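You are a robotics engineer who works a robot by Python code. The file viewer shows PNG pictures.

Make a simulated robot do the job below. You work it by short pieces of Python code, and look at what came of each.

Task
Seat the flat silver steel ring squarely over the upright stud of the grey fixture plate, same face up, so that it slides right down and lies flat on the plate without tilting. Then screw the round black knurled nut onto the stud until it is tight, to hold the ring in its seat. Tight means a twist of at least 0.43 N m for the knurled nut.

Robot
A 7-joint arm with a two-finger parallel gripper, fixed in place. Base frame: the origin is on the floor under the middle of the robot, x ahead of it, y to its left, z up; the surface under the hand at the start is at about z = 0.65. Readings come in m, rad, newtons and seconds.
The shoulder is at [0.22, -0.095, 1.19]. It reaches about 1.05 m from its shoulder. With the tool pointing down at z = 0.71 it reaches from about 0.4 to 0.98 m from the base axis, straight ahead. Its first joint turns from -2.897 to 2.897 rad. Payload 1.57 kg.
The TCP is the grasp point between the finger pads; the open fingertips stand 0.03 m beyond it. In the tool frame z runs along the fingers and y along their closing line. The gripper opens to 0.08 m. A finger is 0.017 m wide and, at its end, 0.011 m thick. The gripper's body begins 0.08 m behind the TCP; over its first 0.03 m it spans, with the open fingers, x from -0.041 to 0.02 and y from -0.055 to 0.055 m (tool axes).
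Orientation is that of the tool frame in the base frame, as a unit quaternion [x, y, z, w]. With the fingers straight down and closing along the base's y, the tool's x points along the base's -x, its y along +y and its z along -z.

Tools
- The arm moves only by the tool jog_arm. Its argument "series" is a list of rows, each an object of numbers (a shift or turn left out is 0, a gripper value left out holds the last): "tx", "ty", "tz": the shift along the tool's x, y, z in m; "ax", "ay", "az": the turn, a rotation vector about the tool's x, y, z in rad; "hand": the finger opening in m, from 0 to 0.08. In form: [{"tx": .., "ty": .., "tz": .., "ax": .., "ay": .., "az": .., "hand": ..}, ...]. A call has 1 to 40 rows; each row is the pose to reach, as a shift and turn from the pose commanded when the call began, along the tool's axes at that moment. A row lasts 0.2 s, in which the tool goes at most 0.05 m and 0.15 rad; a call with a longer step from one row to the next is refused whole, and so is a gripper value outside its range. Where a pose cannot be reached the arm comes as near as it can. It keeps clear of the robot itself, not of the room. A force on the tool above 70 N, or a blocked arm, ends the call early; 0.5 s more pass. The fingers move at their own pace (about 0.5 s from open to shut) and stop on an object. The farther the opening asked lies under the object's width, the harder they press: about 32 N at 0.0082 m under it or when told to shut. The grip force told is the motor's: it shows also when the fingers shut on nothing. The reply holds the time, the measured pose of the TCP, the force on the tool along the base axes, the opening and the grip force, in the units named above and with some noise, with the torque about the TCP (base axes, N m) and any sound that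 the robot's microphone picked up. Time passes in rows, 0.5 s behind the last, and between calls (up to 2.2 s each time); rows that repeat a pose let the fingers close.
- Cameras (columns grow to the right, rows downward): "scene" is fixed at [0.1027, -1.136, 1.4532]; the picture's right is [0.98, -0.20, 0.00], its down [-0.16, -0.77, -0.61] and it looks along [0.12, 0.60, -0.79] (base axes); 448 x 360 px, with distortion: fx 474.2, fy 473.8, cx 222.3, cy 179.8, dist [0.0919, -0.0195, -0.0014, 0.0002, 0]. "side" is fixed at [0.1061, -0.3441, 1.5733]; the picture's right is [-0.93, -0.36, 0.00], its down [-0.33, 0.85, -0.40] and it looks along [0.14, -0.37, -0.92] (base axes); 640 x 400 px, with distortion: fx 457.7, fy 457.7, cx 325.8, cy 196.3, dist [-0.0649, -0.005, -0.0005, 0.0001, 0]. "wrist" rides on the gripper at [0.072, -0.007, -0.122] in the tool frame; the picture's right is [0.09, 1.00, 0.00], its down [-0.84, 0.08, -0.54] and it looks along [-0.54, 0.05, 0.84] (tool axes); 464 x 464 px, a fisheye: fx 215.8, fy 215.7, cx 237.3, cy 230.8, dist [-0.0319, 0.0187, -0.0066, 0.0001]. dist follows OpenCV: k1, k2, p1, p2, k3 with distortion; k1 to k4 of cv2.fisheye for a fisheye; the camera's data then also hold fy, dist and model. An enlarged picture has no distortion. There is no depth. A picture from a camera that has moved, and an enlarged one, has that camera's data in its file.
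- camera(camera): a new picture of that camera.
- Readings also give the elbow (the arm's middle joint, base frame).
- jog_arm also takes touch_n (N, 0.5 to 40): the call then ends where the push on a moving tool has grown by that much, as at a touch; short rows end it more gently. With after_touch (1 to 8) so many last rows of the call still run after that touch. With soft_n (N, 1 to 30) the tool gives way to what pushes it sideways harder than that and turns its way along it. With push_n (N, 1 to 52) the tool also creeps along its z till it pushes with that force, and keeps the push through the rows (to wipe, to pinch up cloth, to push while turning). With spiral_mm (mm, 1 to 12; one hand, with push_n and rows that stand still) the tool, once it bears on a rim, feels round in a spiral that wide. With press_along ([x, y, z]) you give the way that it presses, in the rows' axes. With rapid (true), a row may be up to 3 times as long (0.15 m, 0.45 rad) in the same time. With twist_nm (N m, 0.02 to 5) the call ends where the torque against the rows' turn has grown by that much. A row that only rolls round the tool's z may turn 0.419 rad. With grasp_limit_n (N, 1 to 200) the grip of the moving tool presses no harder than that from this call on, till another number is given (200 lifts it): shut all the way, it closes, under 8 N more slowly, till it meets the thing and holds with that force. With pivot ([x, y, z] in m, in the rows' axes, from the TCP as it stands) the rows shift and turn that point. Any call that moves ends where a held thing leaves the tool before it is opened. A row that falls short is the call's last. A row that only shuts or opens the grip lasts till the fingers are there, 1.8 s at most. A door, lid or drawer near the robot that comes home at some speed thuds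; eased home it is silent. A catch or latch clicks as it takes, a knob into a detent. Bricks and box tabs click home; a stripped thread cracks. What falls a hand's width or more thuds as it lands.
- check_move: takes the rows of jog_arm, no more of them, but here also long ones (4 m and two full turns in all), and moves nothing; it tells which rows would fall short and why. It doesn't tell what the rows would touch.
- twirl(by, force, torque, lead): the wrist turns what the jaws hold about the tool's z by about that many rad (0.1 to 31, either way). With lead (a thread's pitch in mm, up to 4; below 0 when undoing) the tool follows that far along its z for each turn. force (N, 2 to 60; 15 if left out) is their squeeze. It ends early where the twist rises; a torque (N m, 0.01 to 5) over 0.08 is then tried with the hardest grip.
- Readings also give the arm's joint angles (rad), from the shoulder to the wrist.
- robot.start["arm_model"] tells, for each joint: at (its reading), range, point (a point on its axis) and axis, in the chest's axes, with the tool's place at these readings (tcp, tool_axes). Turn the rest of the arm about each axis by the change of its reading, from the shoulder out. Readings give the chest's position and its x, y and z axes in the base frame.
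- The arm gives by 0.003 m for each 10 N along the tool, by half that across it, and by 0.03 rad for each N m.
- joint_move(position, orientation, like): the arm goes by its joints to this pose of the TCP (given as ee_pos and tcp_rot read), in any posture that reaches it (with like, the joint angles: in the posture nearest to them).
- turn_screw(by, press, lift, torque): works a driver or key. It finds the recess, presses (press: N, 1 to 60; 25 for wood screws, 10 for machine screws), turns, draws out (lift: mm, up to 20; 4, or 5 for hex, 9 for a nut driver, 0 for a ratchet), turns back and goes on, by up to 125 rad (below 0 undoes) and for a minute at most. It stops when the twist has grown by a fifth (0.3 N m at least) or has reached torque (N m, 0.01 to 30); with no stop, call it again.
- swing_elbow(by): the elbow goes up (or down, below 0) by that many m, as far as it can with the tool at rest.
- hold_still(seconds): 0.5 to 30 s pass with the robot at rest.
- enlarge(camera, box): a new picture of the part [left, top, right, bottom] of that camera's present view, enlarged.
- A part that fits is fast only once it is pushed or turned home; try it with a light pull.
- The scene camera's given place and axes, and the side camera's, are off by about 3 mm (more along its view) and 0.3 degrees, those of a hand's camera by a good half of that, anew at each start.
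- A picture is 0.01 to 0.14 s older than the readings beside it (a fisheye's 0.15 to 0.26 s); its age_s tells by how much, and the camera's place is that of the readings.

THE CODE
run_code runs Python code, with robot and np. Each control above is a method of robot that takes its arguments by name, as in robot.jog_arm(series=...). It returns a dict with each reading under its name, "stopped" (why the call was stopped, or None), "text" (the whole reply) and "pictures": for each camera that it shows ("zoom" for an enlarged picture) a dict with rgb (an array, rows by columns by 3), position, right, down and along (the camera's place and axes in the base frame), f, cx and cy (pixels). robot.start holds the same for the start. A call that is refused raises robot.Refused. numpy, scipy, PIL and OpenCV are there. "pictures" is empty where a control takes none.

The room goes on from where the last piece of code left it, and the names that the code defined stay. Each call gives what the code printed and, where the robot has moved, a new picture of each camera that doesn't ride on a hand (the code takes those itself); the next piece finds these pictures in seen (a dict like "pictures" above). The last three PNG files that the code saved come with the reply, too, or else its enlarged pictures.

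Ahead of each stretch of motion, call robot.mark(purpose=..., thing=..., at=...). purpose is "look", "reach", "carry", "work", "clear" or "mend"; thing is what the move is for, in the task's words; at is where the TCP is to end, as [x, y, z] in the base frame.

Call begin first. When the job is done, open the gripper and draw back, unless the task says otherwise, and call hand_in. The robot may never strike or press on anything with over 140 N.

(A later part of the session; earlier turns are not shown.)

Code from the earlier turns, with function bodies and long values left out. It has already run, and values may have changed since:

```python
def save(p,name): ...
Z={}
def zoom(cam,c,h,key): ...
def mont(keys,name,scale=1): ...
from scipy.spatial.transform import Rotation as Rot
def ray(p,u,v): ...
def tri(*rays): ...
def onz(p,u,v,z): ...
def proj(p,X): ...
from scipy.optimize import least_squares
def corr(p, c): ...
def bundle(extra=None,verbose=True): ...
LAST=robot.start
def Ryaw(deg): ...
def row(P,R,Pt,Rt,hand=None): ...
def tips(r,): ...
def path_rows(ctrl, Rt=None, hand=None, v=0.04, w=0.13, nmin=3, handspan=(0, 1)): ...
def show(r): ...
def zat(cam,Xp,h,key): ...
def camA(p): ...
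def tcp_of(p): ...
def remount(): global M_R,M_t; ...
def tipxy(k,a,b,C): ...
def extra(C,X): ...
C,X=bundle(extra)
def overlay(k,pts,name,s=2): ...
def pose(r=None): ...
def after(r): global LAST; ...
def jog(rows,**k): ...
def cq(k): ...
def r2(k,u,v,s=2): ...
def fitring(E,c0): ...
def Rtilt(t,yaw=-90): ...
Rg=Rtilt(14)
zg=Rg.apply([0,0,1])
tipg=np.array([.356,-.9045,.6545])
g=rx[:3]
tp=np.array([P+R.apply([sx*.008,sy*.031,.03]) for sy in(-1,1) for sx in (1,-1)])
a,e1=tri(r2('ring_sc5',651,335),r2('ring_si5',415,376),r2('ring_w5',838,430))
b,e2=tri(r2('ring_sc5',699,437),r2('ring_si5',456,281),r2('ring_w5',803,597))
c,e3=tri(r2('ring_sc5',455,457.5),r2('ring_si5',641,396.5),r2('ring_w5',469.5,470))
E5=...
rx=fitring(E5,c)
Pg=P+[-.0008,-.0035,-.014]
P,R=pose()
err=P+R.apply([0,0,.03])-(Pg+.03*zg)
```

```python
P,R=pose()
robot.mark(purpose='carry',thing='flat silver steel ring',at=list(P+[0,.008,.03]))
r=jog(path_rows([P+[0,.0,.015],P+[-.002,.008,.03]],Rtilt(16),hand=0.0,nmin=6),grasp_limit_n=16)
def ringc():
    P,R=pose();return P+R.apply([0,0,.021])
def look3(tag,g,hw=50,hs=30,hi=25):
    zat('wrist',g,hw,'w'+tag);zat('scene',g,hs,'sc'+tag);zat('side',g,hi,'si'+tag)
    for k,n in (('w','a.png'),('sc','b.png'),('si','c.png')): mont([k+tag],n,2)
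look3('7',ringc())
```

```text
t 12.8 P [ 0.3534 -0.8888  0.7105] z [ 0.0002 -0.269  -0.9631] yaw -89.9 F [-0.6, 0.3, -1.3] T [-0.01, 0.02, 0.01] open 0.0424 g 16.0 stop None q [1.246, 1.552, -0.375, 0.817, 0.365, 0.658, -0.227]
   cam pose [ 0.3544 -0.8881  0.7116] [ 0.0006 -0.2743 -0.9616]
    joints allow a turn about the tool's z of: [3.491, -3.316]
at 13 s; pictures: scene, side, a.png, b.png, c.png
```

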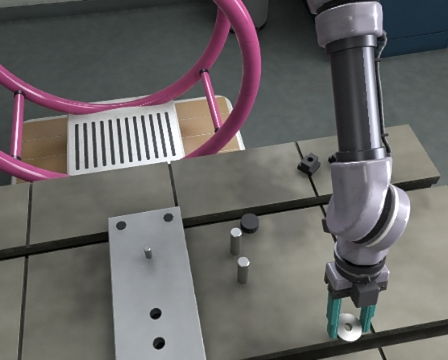

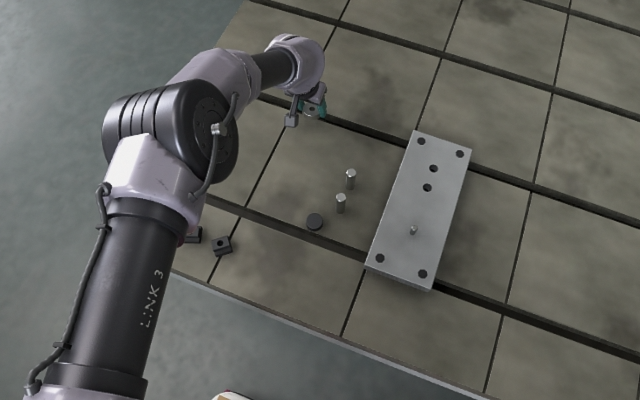

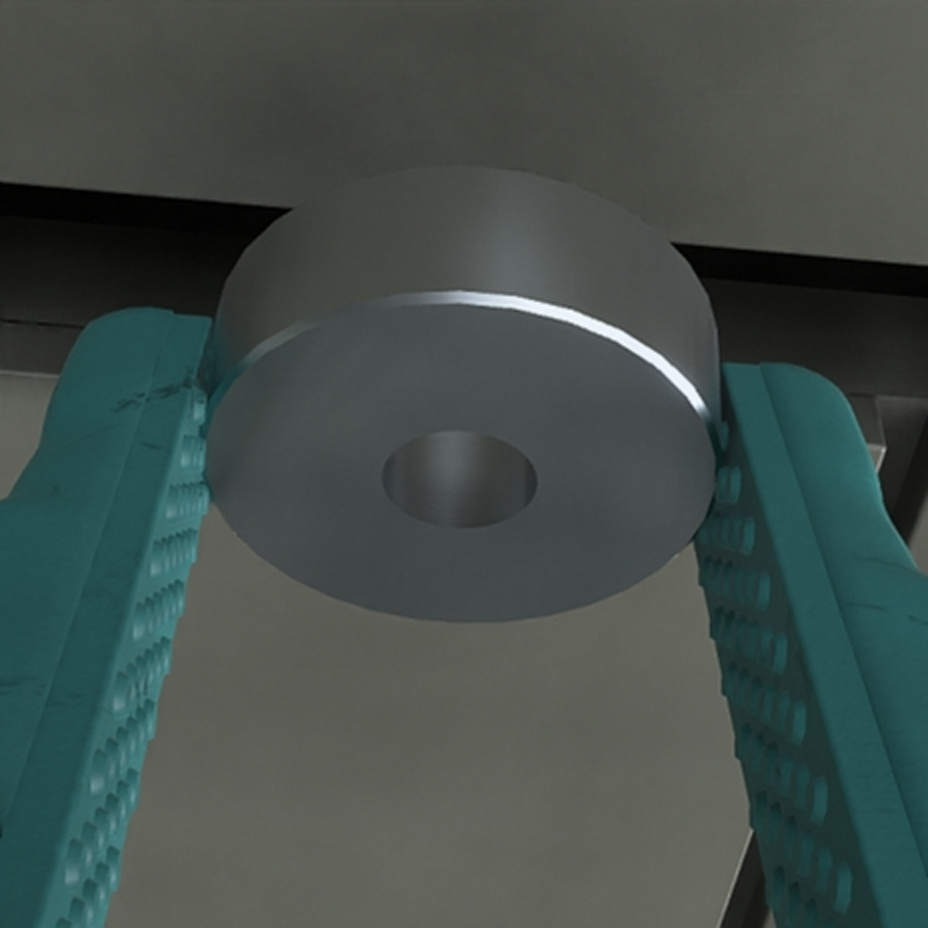

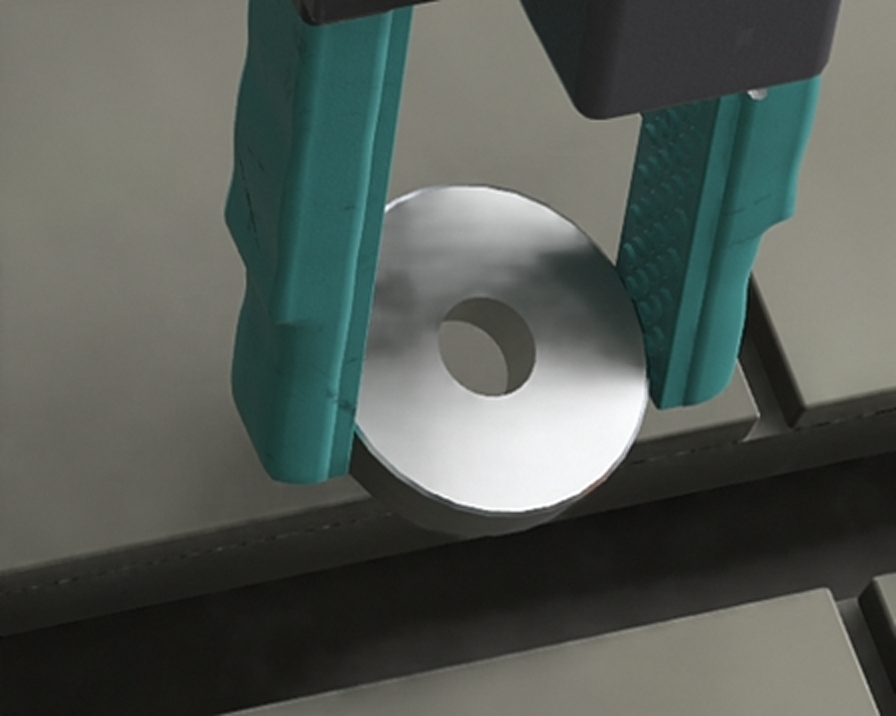

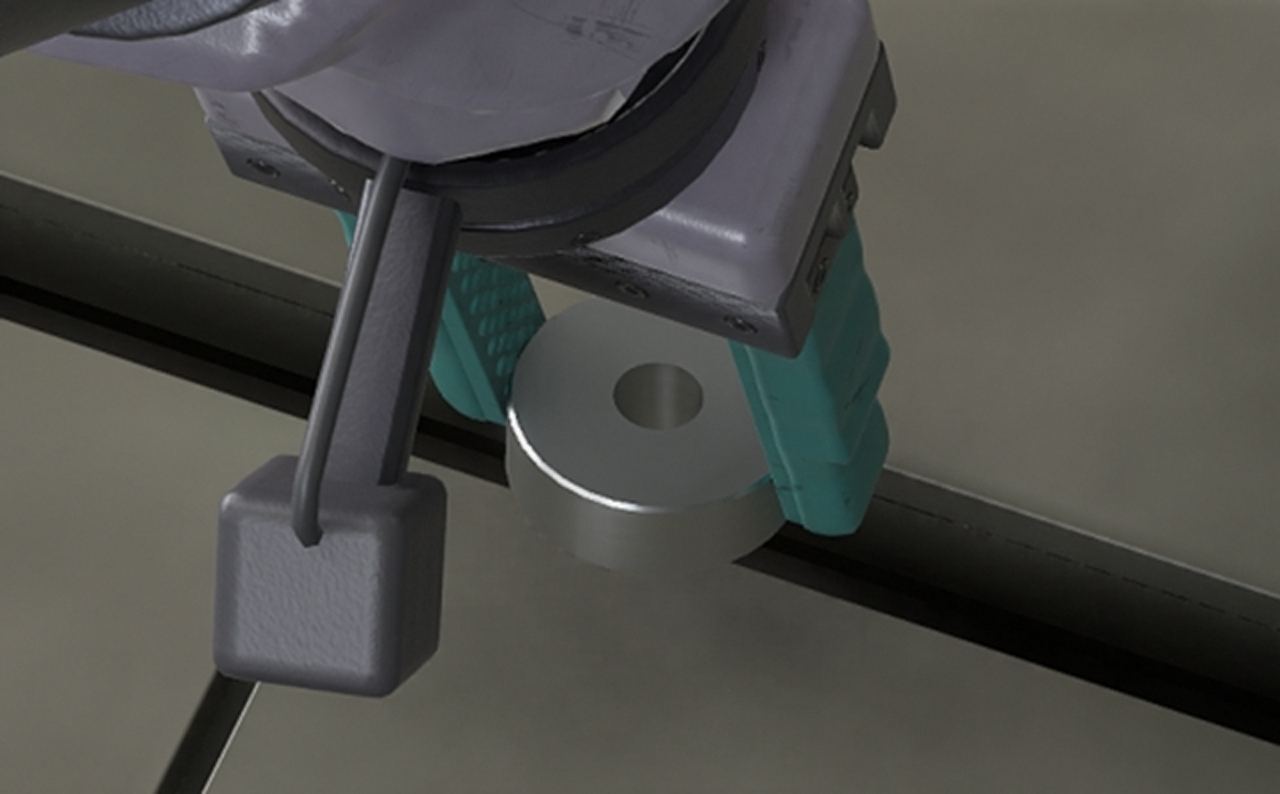

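```python
from scipy.ndimage import map_coordinates, gaussian_filter
def circ(c,n,r,ang):
    n=np.array(n,float);n/=np.linalg.norm(n);a=np.array([1.,0,0]);a-=n*(a@n);a/=np.linalg.norm(a);b=np.cross(n,a)
    return np.array(c)+r*(np.outer(np.cos(ang),a)+np.outer(np.sin(ang),b))
def snap(k,c,n,r,ang,w=4,shift=(0,0)):
    q=cq(k);im=np.log(np.asarray(Z[k]['rgb']).astype(float)+60);im=gaussian_filter(im,(.8,.8,0))
    p=proj(q,circ(c,n,r,ang))+shift;t=proj(q,circ(c,n,r,ang+.01))+shift-p;t/=np.linalg.norm(t,axis=1)[:,None];nn=np.c_[t[:,1],-t[:,0]]
    s=np.arange(-w,w+.01,.2);out=[]
    for pi,ni in zip(p,nn):
        xy=pi+np.outer(s,ni);pr=np.stack([map_coordinates(im[:,:,j],[xy[:,1],xy[:,0]],order=1) for j in range(3)],1)
        g=np.linalg.norm(gaussian_filter(np.gradient(pr,axis=0),(2,0)),axis=1);out.append(xy[np.argmax(g)])
    return (np.array(out)+.5)*2-.5
c,e=tri(r2('sc7',487,346.5),r2('si7',658,396),r2('w7',460,479));print(c,e)
n0=[0.0,-.15,1];A=np.linspace(0,2*np.pi,40,endpoint=False)
def holepts(k,u,v,c,n): return snap(k,c,n,.0066,A,3,np.array([u,v])/2-.25-proj(cq(k),c)[0])
H={'w7':holepts('w7',460,479,c,n0),'sc7':holepts('sc7',487,346.5,c,n0),'si7':holepts('si7',658,396,c,n0)}
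def fitnormal(H,c):
    ks=list(H)
    def res(x):
        n=np.array([x[0],x[1],1]);n/=np.linalg.norm(n);out=[]
        for i,k in enumerate(ks):
            cc=c+[x[2+3*i],x[3+3*i],0]
            for u,v in H[k]:
                o,d=r2(k,u,v);p=o+d*((cc-o)@n)/(d@n);out.append(np.linalg.norm(p-cc)-x[4+3*i])
        return np.array(out)*1000
    s=least_squares(res,np.r_[0,-.1,[0,0,.0066]*len(ks)],x_scale=1e-3,loss='soft_l1',f_scale=.1);print(ks,s.x,s.fun.std());n=np.r_[s.x[:2],1];return n/np.linalg.norm(n)
for k in H: fitnormal({k:H[k]},c)
n=fitnormal(H,c)
P,R=pose();Rm=Rot.concatenate([R,pose(LAST)[1]]).mean()
n_t=Rm.inv().apply(n);c_t=R.inv().apply(c-P);print(n_t,np.degrees(np.arctan2(n_t[0],-n_t[2])),c_t)
remount()
```

```text
[ 0.3538 -0.8949  0.6914] [0.0002, 0.0005, 0.0005]
['w7'] [ 0.0029 -0.156   0.0005 -0.0002  0.0066] 0.03885814731311834
['sc7'] [-0.0101 -0.1515 -0.0002  0.0002  0.0065] 0.10532934427055926
['si7'] [ 0.0029 -0.1622 -0.0004 -0.0002  0.0066] 0.0354562241592199
['w7', 'sc7', 'si7'] [ 0.0022 -0.1578  0.0005 -0.0002  0.0066 -0.0002  0.0002  0.0066 -0.0004
 -0.0002  0.0065] 0.06898053901966524
[-0.4184  0.0016 -0.9083] -24.73171235767522 [-0.001  -0.0006  0.0214]
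[[ 0.0722 -0.0076 -0.1212]
 [ 0.071  -0.0054 -0.1231]
 [ 0.071  -0.0057 -0.1232]
 [ 0.0718 -0.0065 -0.1227]
 [ 0.0726 -0.0049 -0.1222]
 [ 0.0701 -0.0056 -0.1227]
 [ 0.073  -0.0062 -0.1229]] [[-0.001   0.004   0.002 ]
 [ 0.0004  0.0001 -0.001 ]
 [ 0.0011  0.0017  0.0011]
 [ 0.0005  0.0015 -0.0008]
 [ 0.0007  0.0006  0.0006]
 [-0.001  -0.0043 -0.0007]
 [-0.0007 -0.0035 -0.0013]]
at 13 s; pictures: none, as the robot has not moved
```

```python
Rp=Rtilt(24.8);stud=X['stud'].copy()
Pt=stud+[0,0,.014+.014]-Rp.apply(c_t)
robot.mark(purpose='carry',thing='flat silver steel ring',at=list(Pt-[0,0,.044]))
rows=path_rows([[.33,-.872,.80],[Pt[0]+.01,Pt[1]-.005,.805],Pt],Rp,hand=0.0,v=0.035)
P,R=pose()
for w in rows: print((P+R.apply([w['tx'],w['ty'],w['tz']])).round(3),end=' ')
ck=robot.check_move(series=rows)['text'];print(ck)
if 'every row' in ck:
    r=jog(rows)
    look3('8',ringc()-[0,0,.015],55,30,25)
```

```text
[ 0.353 -0.887  0.715] [ 0.35  -0.885  0.725] [ 0.343 -0.88   0.739] [ 0.331 -0.873  0.755] [ 0.314 -0.861  0.771] [ 0.292 -0.847  0.784] [ 0.267 -0.83   0.793] [ 0.239 -0.811  0.799] [ 0.211 -0.792  0.802] [ 0.182 -0.773  0.803] [ 0.154 -0.754  0.802] [ 0.127 -0.737  0.8  ] [ 0.103 -0.72   0.796] [ 0.082 -0.707  0.789] [ 0.066 -0.696  0.78 ] [ 0.055 -0.689  0.769] [ 0.051 -0.687  0.76 ] [ 0.05  -0.686  0.757] every row is in reach
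t 17.3 P [ 0.0482 -0.6856  0.7584] z [ 0.0034 -0.4227 -0.9063] yaw -89.9 F [-0.5, -0.4, -2.3] T [0.05, 0.03, 0.01] open 0.0424 g 15.9 stop None q [2.135, 1.171, 0.283, 1.813, 0.293, -0.26, -0.674]
   cam pose [ 0.05   -0.6866  0.7581] [ 0.0027 -0.4232 -0.906 ]
    joints allow a turn about the tool's z of: [5.061, -5.411]
at 17 s; pictures: scene, side, a.png, b.png, c.png
```

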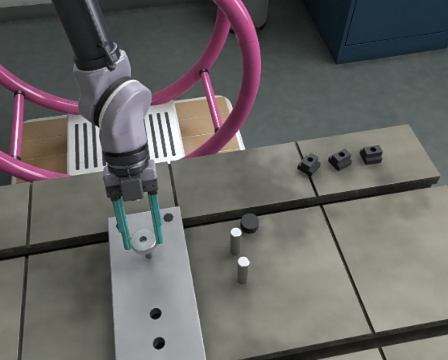

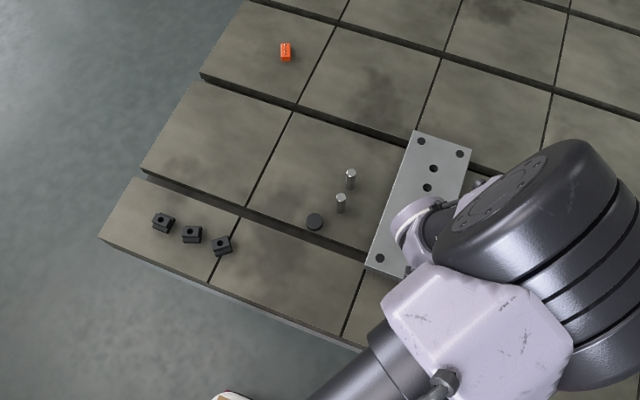

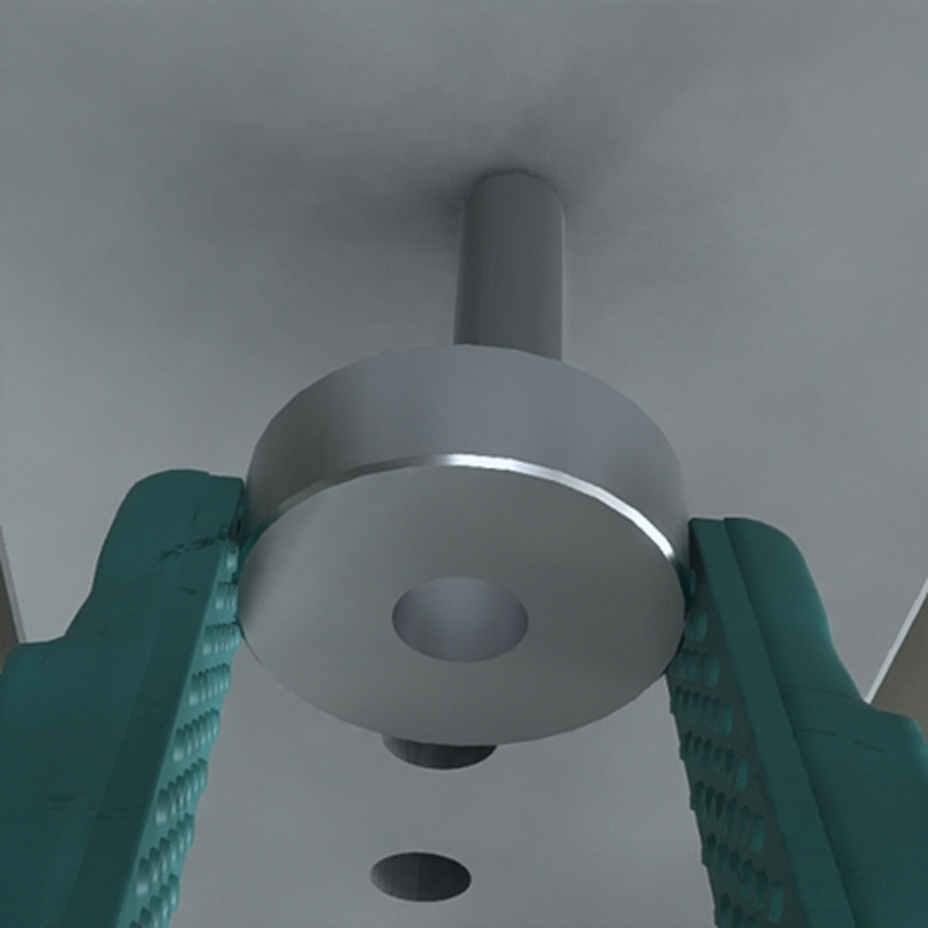

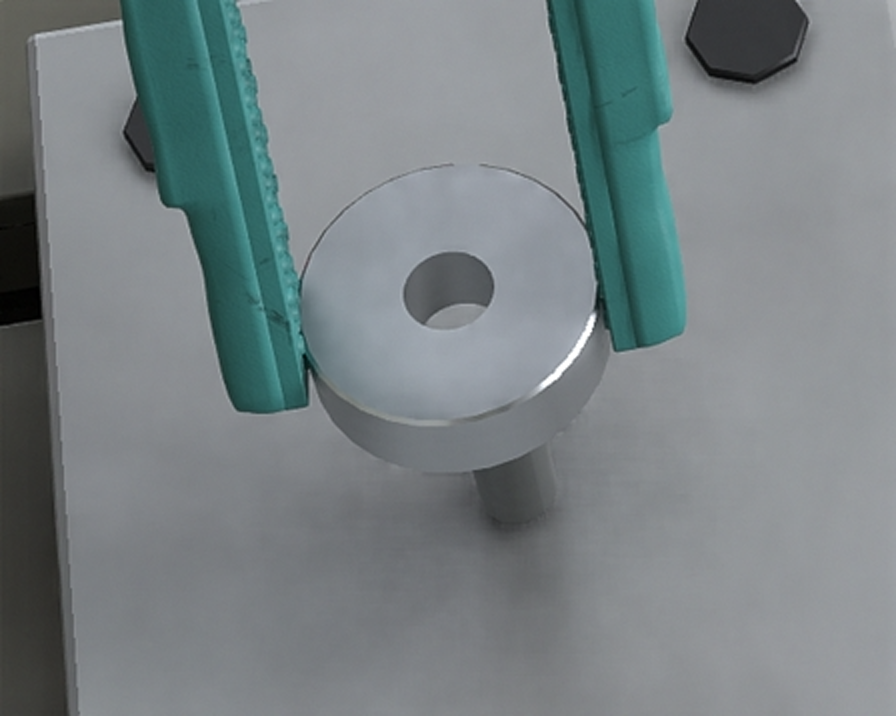

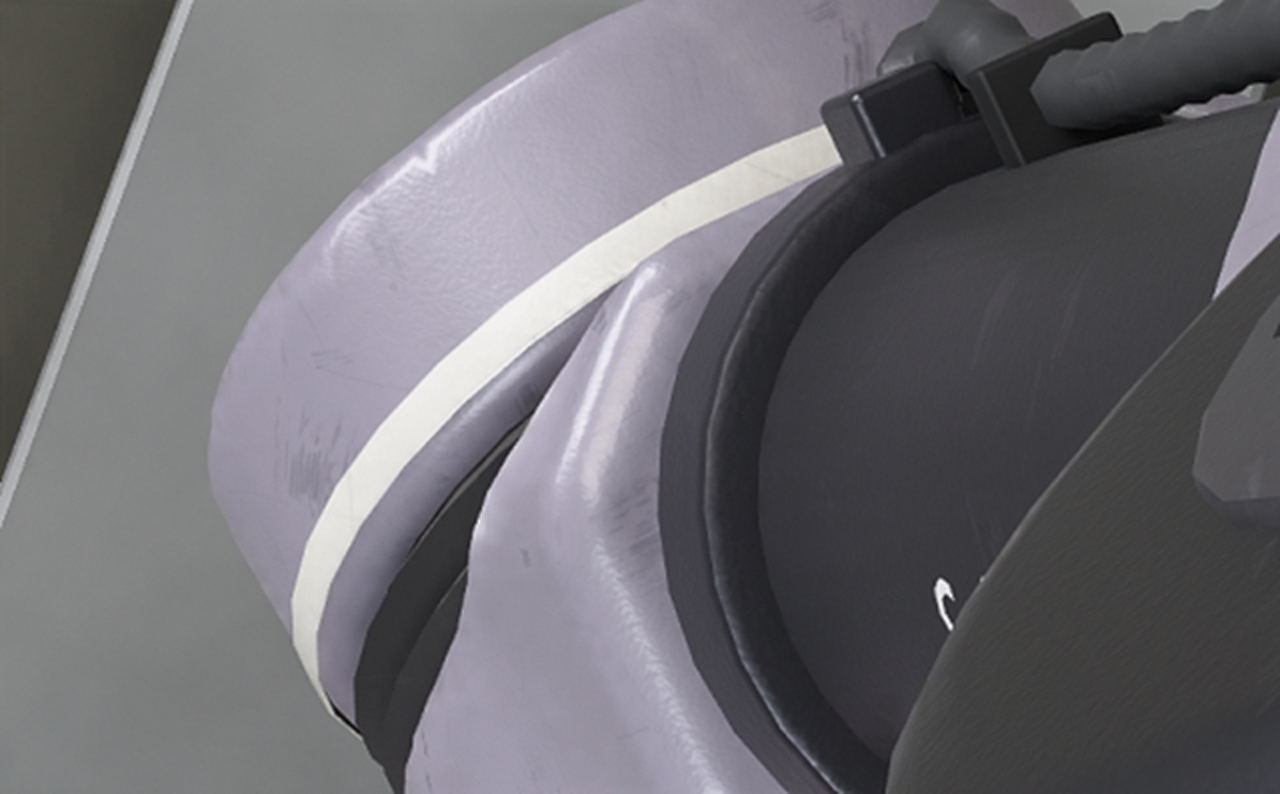

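```python
def fitstud(sil,base,x0,top=None):
    def res(x):
        out=[]
        for k,pts in sil:
            for u,v in pts:
                o,d=r2(k,u,v);m=np.cross(d,[0,0,1]);m/=np.linalg.norm(m);out.append(abs((x[:3]-o)@m)-x[3])
        for k,pts in base:
            for u,v in pts:
                o,d=r2(k,u,v);p=o+d*(x[2]-o[2])/d[2];out.append(np.linalg.norm(p-x[:3])-x[3])
        return np.array(out)*1000
    s=least_squares(res,np.r_[x0,.006],x_scale=1e-3);print('stud',s.x,s.fun.round(2));return s.x
sx=fitstud([('w8',[(465,205),(565,215),(454,340),(561,355)]),('sc8',[(473,472),(551,447)])],[('w8',[(516,172)]),('sc8',[(522,522)])],[.05,-.696,.679])
c,e=tri(r2('sc8',449,290.5),r2('w8',460.5,619));print(c,e)
H={'w8':holepts('w8',460.5,619,c,[0,0,1]),'sc8':holepts('sc8',449,290.5,c,[0,0,1])}
for k in H: fitnormal({k:H[k]},c)
P,R=pose();print(R.inv().apply(c-P))
o,d=ray(cq('stud_sc'),217.5,143);print('top from scene',o+d*(sx[1]-o[1])/d[1])
pts=np.vstack([circ(sx[:3],[0,0,1],.006,A[::2]),circ(c,[0,0,1],.0066,A[::2]),circ(c,[0,0,1],.022,A),circ(c-[0,0,.014],[0,0,1],.022,A)])
overlay('w8',pts,'a.png');overlay('sc8',pts,'b.png')
```

```text
stud [ 0.0522 -0.6967  0.6797  0.0059] [-1.8   1.63 -1.47  1.35  3.38 -3.02  0.08 -0.16]
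[ 0.0481 -0.6956  0.7404] [0.0019, 0.0019]
['w8'] [-0.0029  0.0039  0.0018 -0.0001  0.0066] 0.05164551525181266
['sc8'] [ 0.0098  0.0032 -0.002  -0.      0.0065] 0.03768614992107069
[-0.0006 -0.002   0.0199]
top from scene [ 0.0492 -0.6967  0.7109]
at 17 s; pictures: a.png, b.png
```

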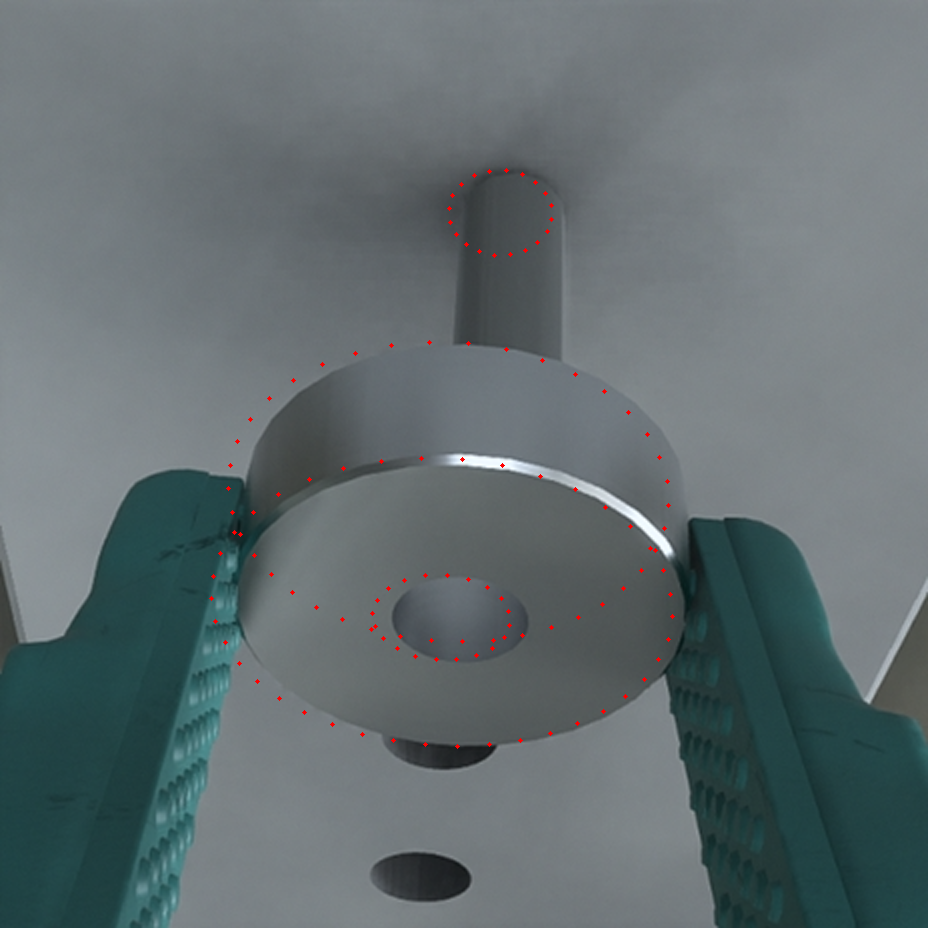

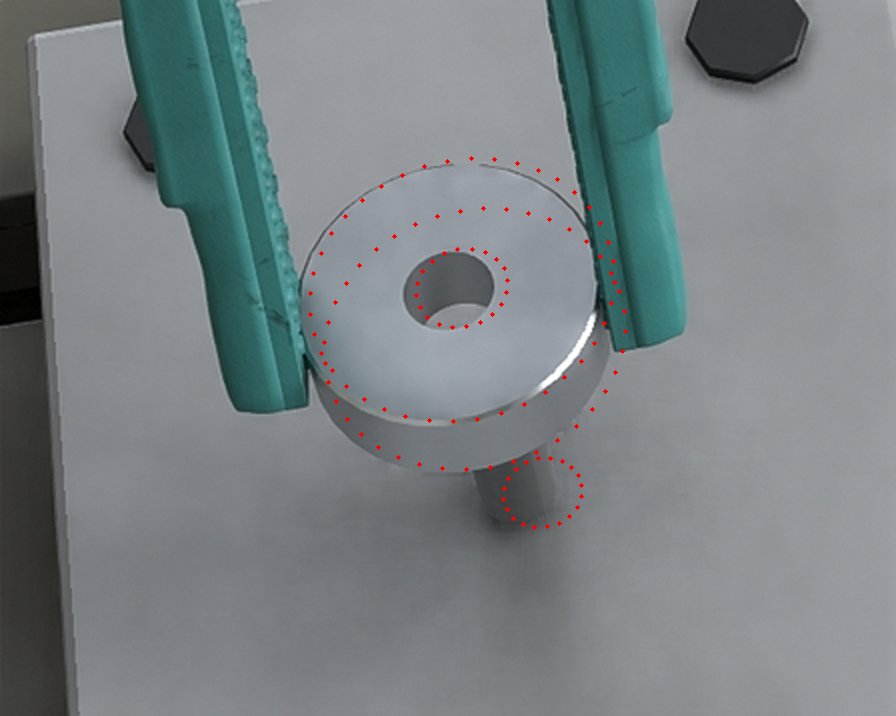

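```python
P,R=pose();P8=P.copy()
robot.mark(purpose='carry',thing='flat silver steel ring',at=list(P+[.0031,-.001,-.046]))
r=jog(path_rows([P+[.0033,-.001,-.012]],Rot.from_rotvec([0,-.006,0])*R,hand=0.0,nmin=4))
look3('9',ringc()-[0,0,.015],55,30,25);save(robot.camera(camera='wrist')['pictures']['wrist'],'c.png')
```

```text
t 18.4 P [ 0.0502 -0.6866  0.7431] z [ 0.01   -0.4237 -0.9058] yaw -90.0 F [0.7, 0.7, -2.0] T [-0.01, 0.02, -0.03] open 0.0424 g 15.5 stop None q [2.138, 1.203, 0.29, 1.794, 0.284, -0.269, -0.668]
   cam pose [ 0.0519 -0.687   0.7437] [ 0.0083 -0.4223 -0.9064]
    joints allow a turn about the tool's z of: [5.061, -5.236]
at 18 s; pictures: scene, side, a.png, b.png, c.png
```

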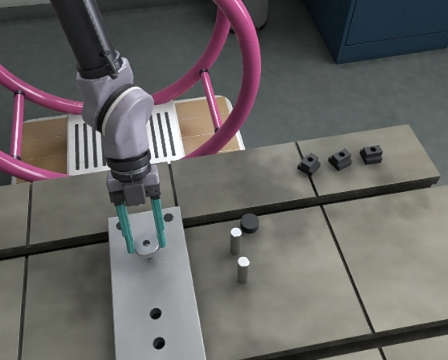

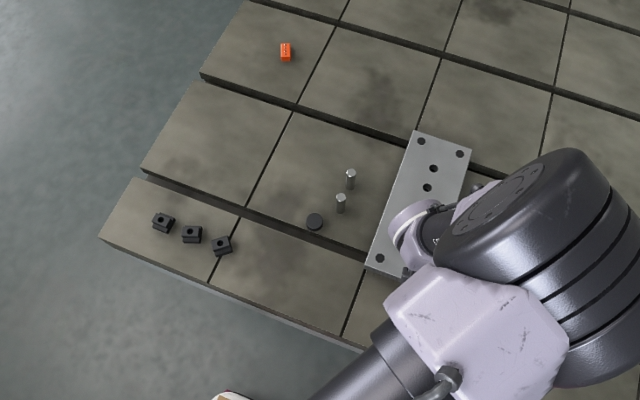

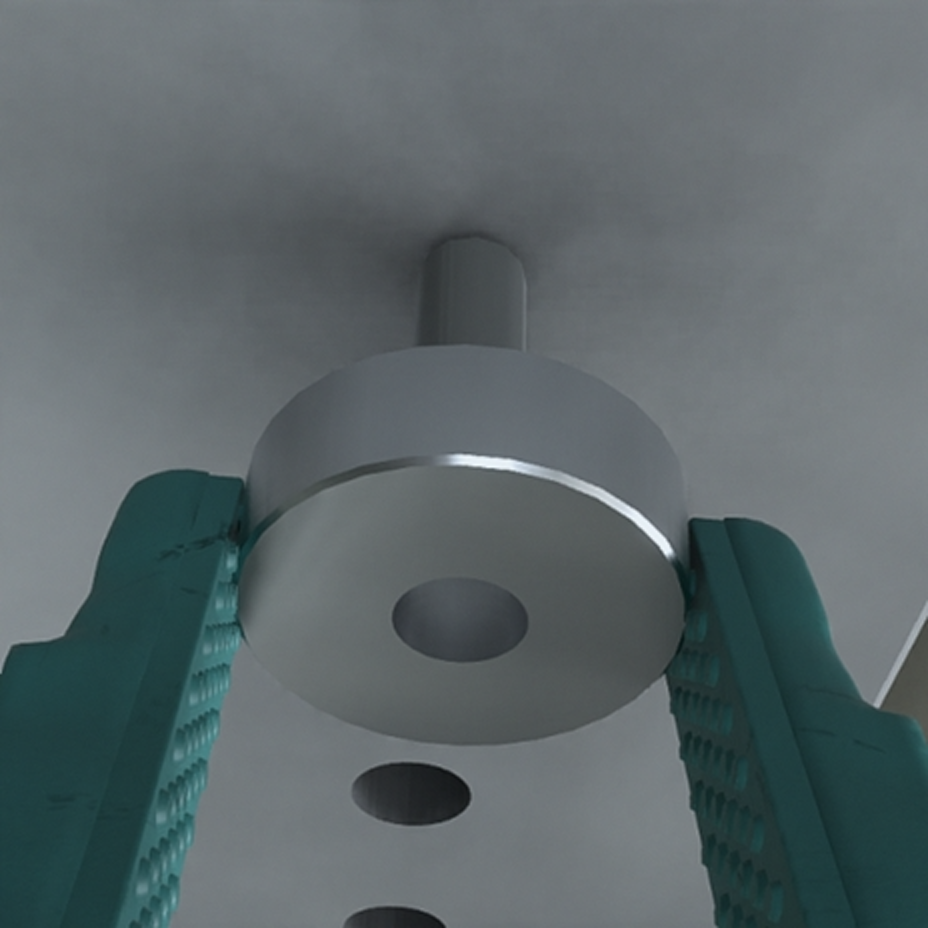

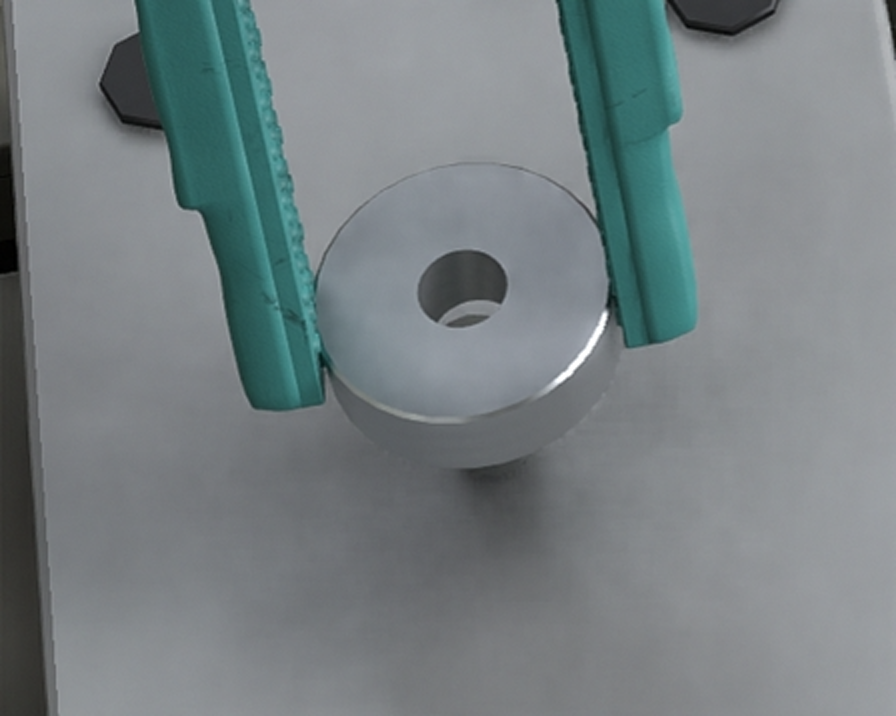

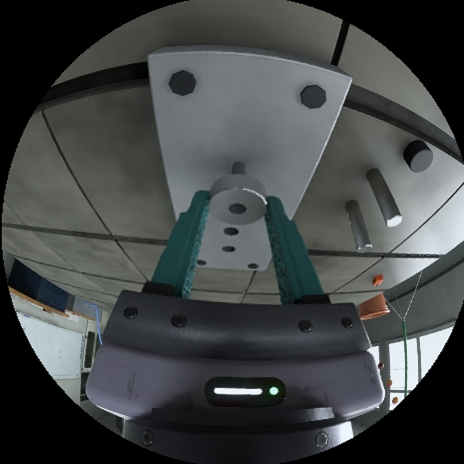

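```python
c,e=tri(r2('sc9',463,288.5),r2('w9',460.5,619));print(c,e)
def at_z(rr,z): o,d=rr;return o+d*(z-o[2])/d[2]
print('ring scene',at_z(r2('sc9',463,288.5),c[2]),'ring wrist',at_z(r2('w9',460.5,619),c[2]))
sx=fitstud([('w9',[(423,275),(527,283),(417,342),(526,346)])],[('w9',[(475,236)]),('sc8',[(522+30,522)])],[.05,-.696,.679])
print('stud scene',onz(cq('stud_sc'),217.5,143,.7109))
print('base near edges',at_z(r2('w9',475,236),.6797),at_z(r2('sc8',514,523),.6797))
fitnormal({'sc9':holepts('sc9',463,288.5,c,[0,0,1])},c)
```

```text
[ 0.0509 -0.6956  0.7261] [0.001, 0.001]
ring scene [ 0.0498 -0.6957  0.7261] ring wrist [ 0.0519 -0.6955  0.7261]
stud [ 0.0519 -0.6956  0.6782  0.0058] [-0.08 -0.01  0.08  0.01 -0.    0.  ]
stud scene [ 0.0492 -0.6967  0.7109]
base near edges [ 0.0513 -0.6886  0.6797] [ 0.0474 -0.7012  0.6797]
['sc9'] [ 0.0042  0.0043 -0.0012  0.      0.0065] 0.06362990218902863
at 18 s; pictures: none, as the robot has not moved
```

```python
P,R=pose();P9=P.copy()
robot.mark(purpose='carry',thing='flat silver steel ring',at=list(P+[0,0,-.033]))
ds=[1,2.2,3.6,5.5,8.5,12.5,17,21.5,25.5,28.5,30.5,32,33,34,35,36,37]
r=jog([row(P,R,P+[-.0003,.0003,-d/1000],R,0.0) for d in ds],touch_n=6)
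look3('10',ringc()-[0,0,.005],55,30,25)
```

```text
t 19.8 P [ 0.0515 -0.6872  0.7421] z [ 0.01   -0.4237 -0.9058] yaw -90.0 F [0.7, -0.4, -1.8] T [0.05, 0.0, 0.0] open 0.0424 g 16.0 stop stopped in row 5: the force on the tool changed by as much as was asked; the commanded pose now lies on the row's line, as far along as the tool got q [2.136, 1.206, 0.288, 1.792, 0.283, -0.271, -0.665]
   cam pose [ 0.0524 -0.6874  0.7436] [ 0.0104 -0.4232 -0.906 ]
    joints allow a turn about the tool's z of: [5.061, -5.236]
    stopped in row 5: the force on the tool changed by as much as was asked; the commanded pose now lies on the row's line, as far along as the tool got
at 20 s; pictures: scene, side, a.png, b.png, c.png
```

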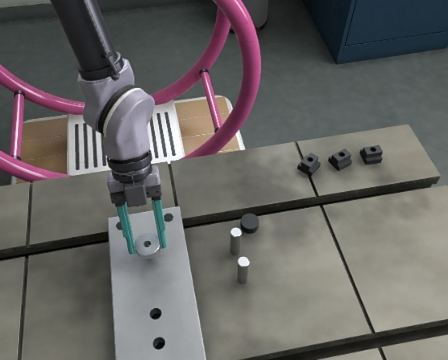

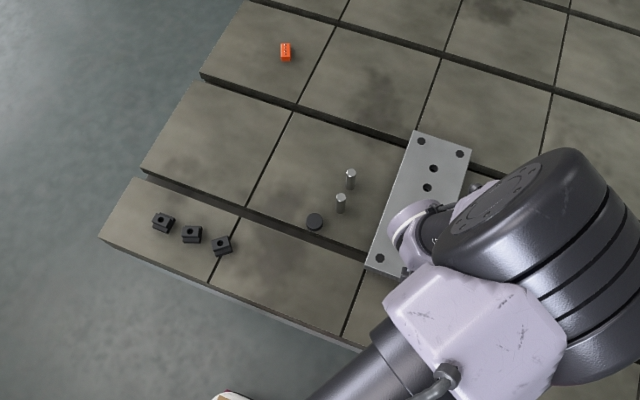

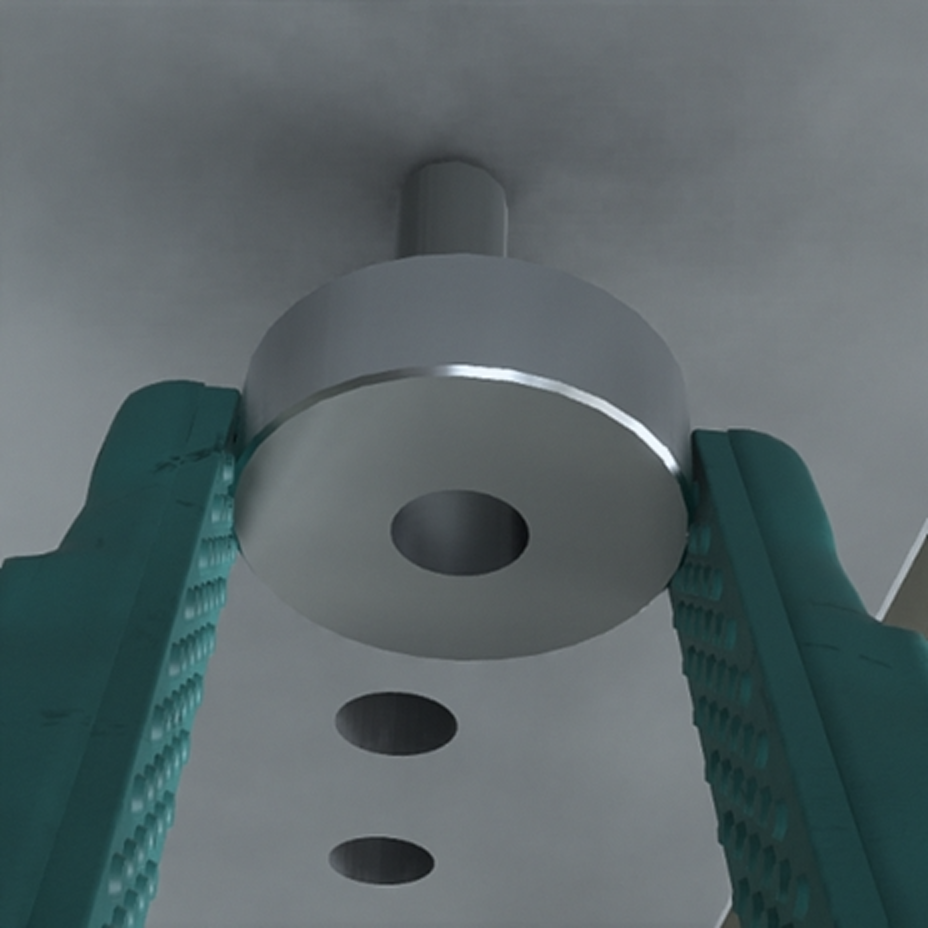

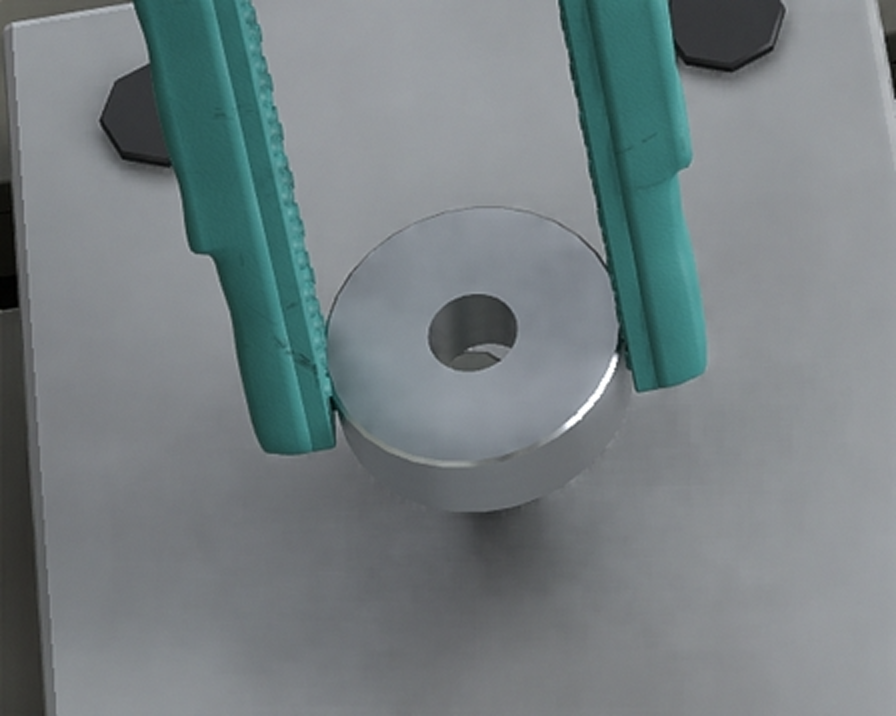

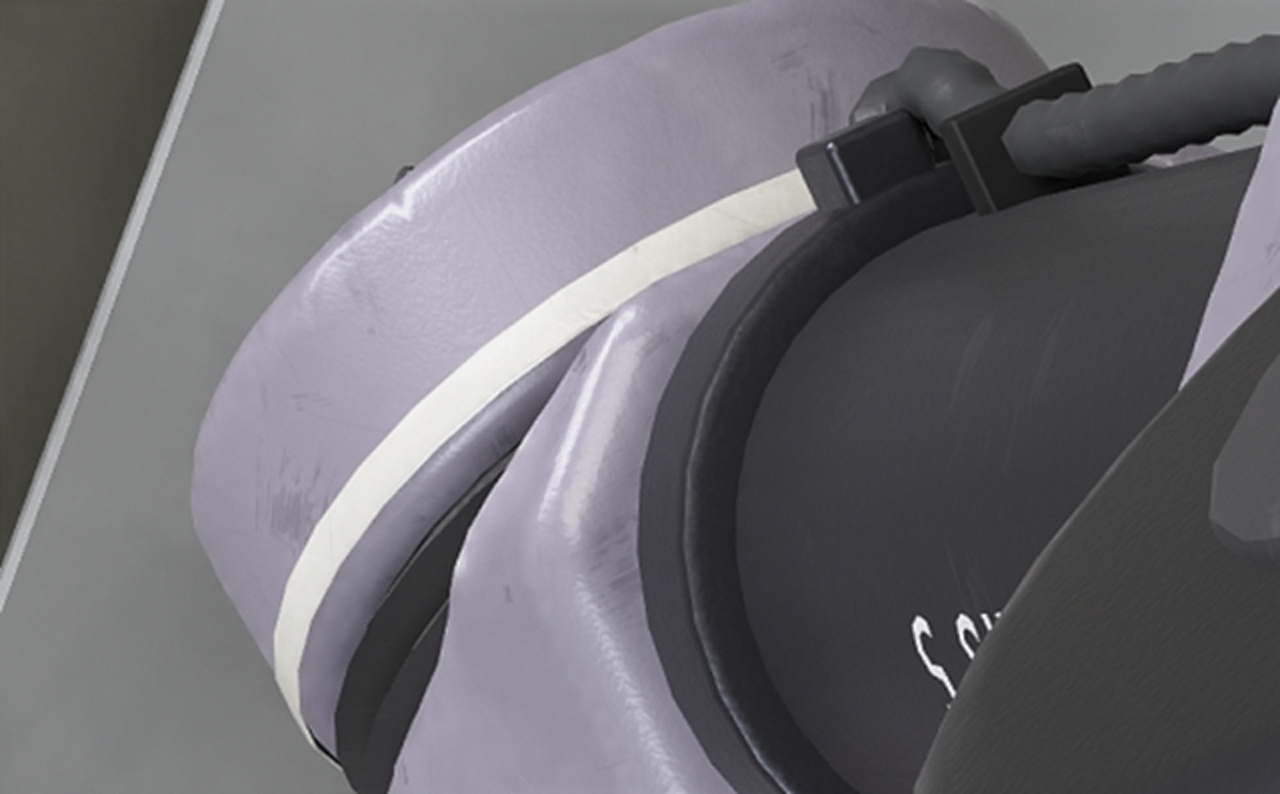

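```python
c,e=tri(r2('sc10',473,332.5),r2('w10',460,532));print(c,e)
print('ring scene',at_z(r2('sc10',473,332.5),.7251),'ring wrist',at_z(r2('w10',460,532),c[2]))
print('base near edge',at_z(r2('w10',456,159),.6797), 'sil', at_z(r2('w10',452,250),.688))
print('before',at_z(r2('w9',475,236),.6797), 'sil', at_z(r2('w9',472,335),.688))
```

```text
[ 0.0518 -0.6969  0.7254] [0.0007, 0.0007]
ring scene [ 0.0511 -0.6967  0.7251] ring wrist [ 0.0525 -0.6968  0.7254]
base near edge [ 0.0501 -0.6913  0.6797] sil [ 0.0504 -0.6964  0.688 ]
before [ 0.0513 -0.6886  0.6797] sil [ 0.0518 -0.6949  0.688 ]
at 20 s; pictures: none, as the robot has not moved
```

```python
P,R=pose()
robot.mark(purpose='carry',thing='flat silver steel ring',at=list(P+[-.0019,0,-.031]))
ds=[0,0.5,1.5,3,5,8,12,16,20,23.5,26,28,29.5,30.5,31.5,32.5,33.5,34.5,35.5]
r=jog([row(P,R,P+[-.0019,.0004,-d/1000],R,0.0) for d in ds],touch_n=6)
look3('11',ringc()-[0,0,.005],55,30,25)
```

```text
t 23.4 P [ 0.0491 -0.6864  0.7116] z [ 0.01   -0.4237 -0.9058] yaw -90.0 F [1.4, -0.4, 0.6] T [0.02, -0.02, 0.0] open 0.0424 g 15.8 stop stopped in row 15: the force on the tool changed by as much as was asked; the commanded pose now lies on the row's line, as far along as the tool got q [2.142, 1.274, 0.288, 1.744, 0.264, -0.29, -0.66]
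   cam pose [ 0.0497 -0.687   0.7132] [ 0.0107 -0.4235 -0.9058]
    joints allow a turn about the tool's z of: [4.712, -5.236]
    stopped in row 15: the force on the tool changed by as much as was asked; the commanded pose now lies on the row's line, as far along as the tool got
at 23 s; pictures: scene, side, a.png, b.png, c.png
```

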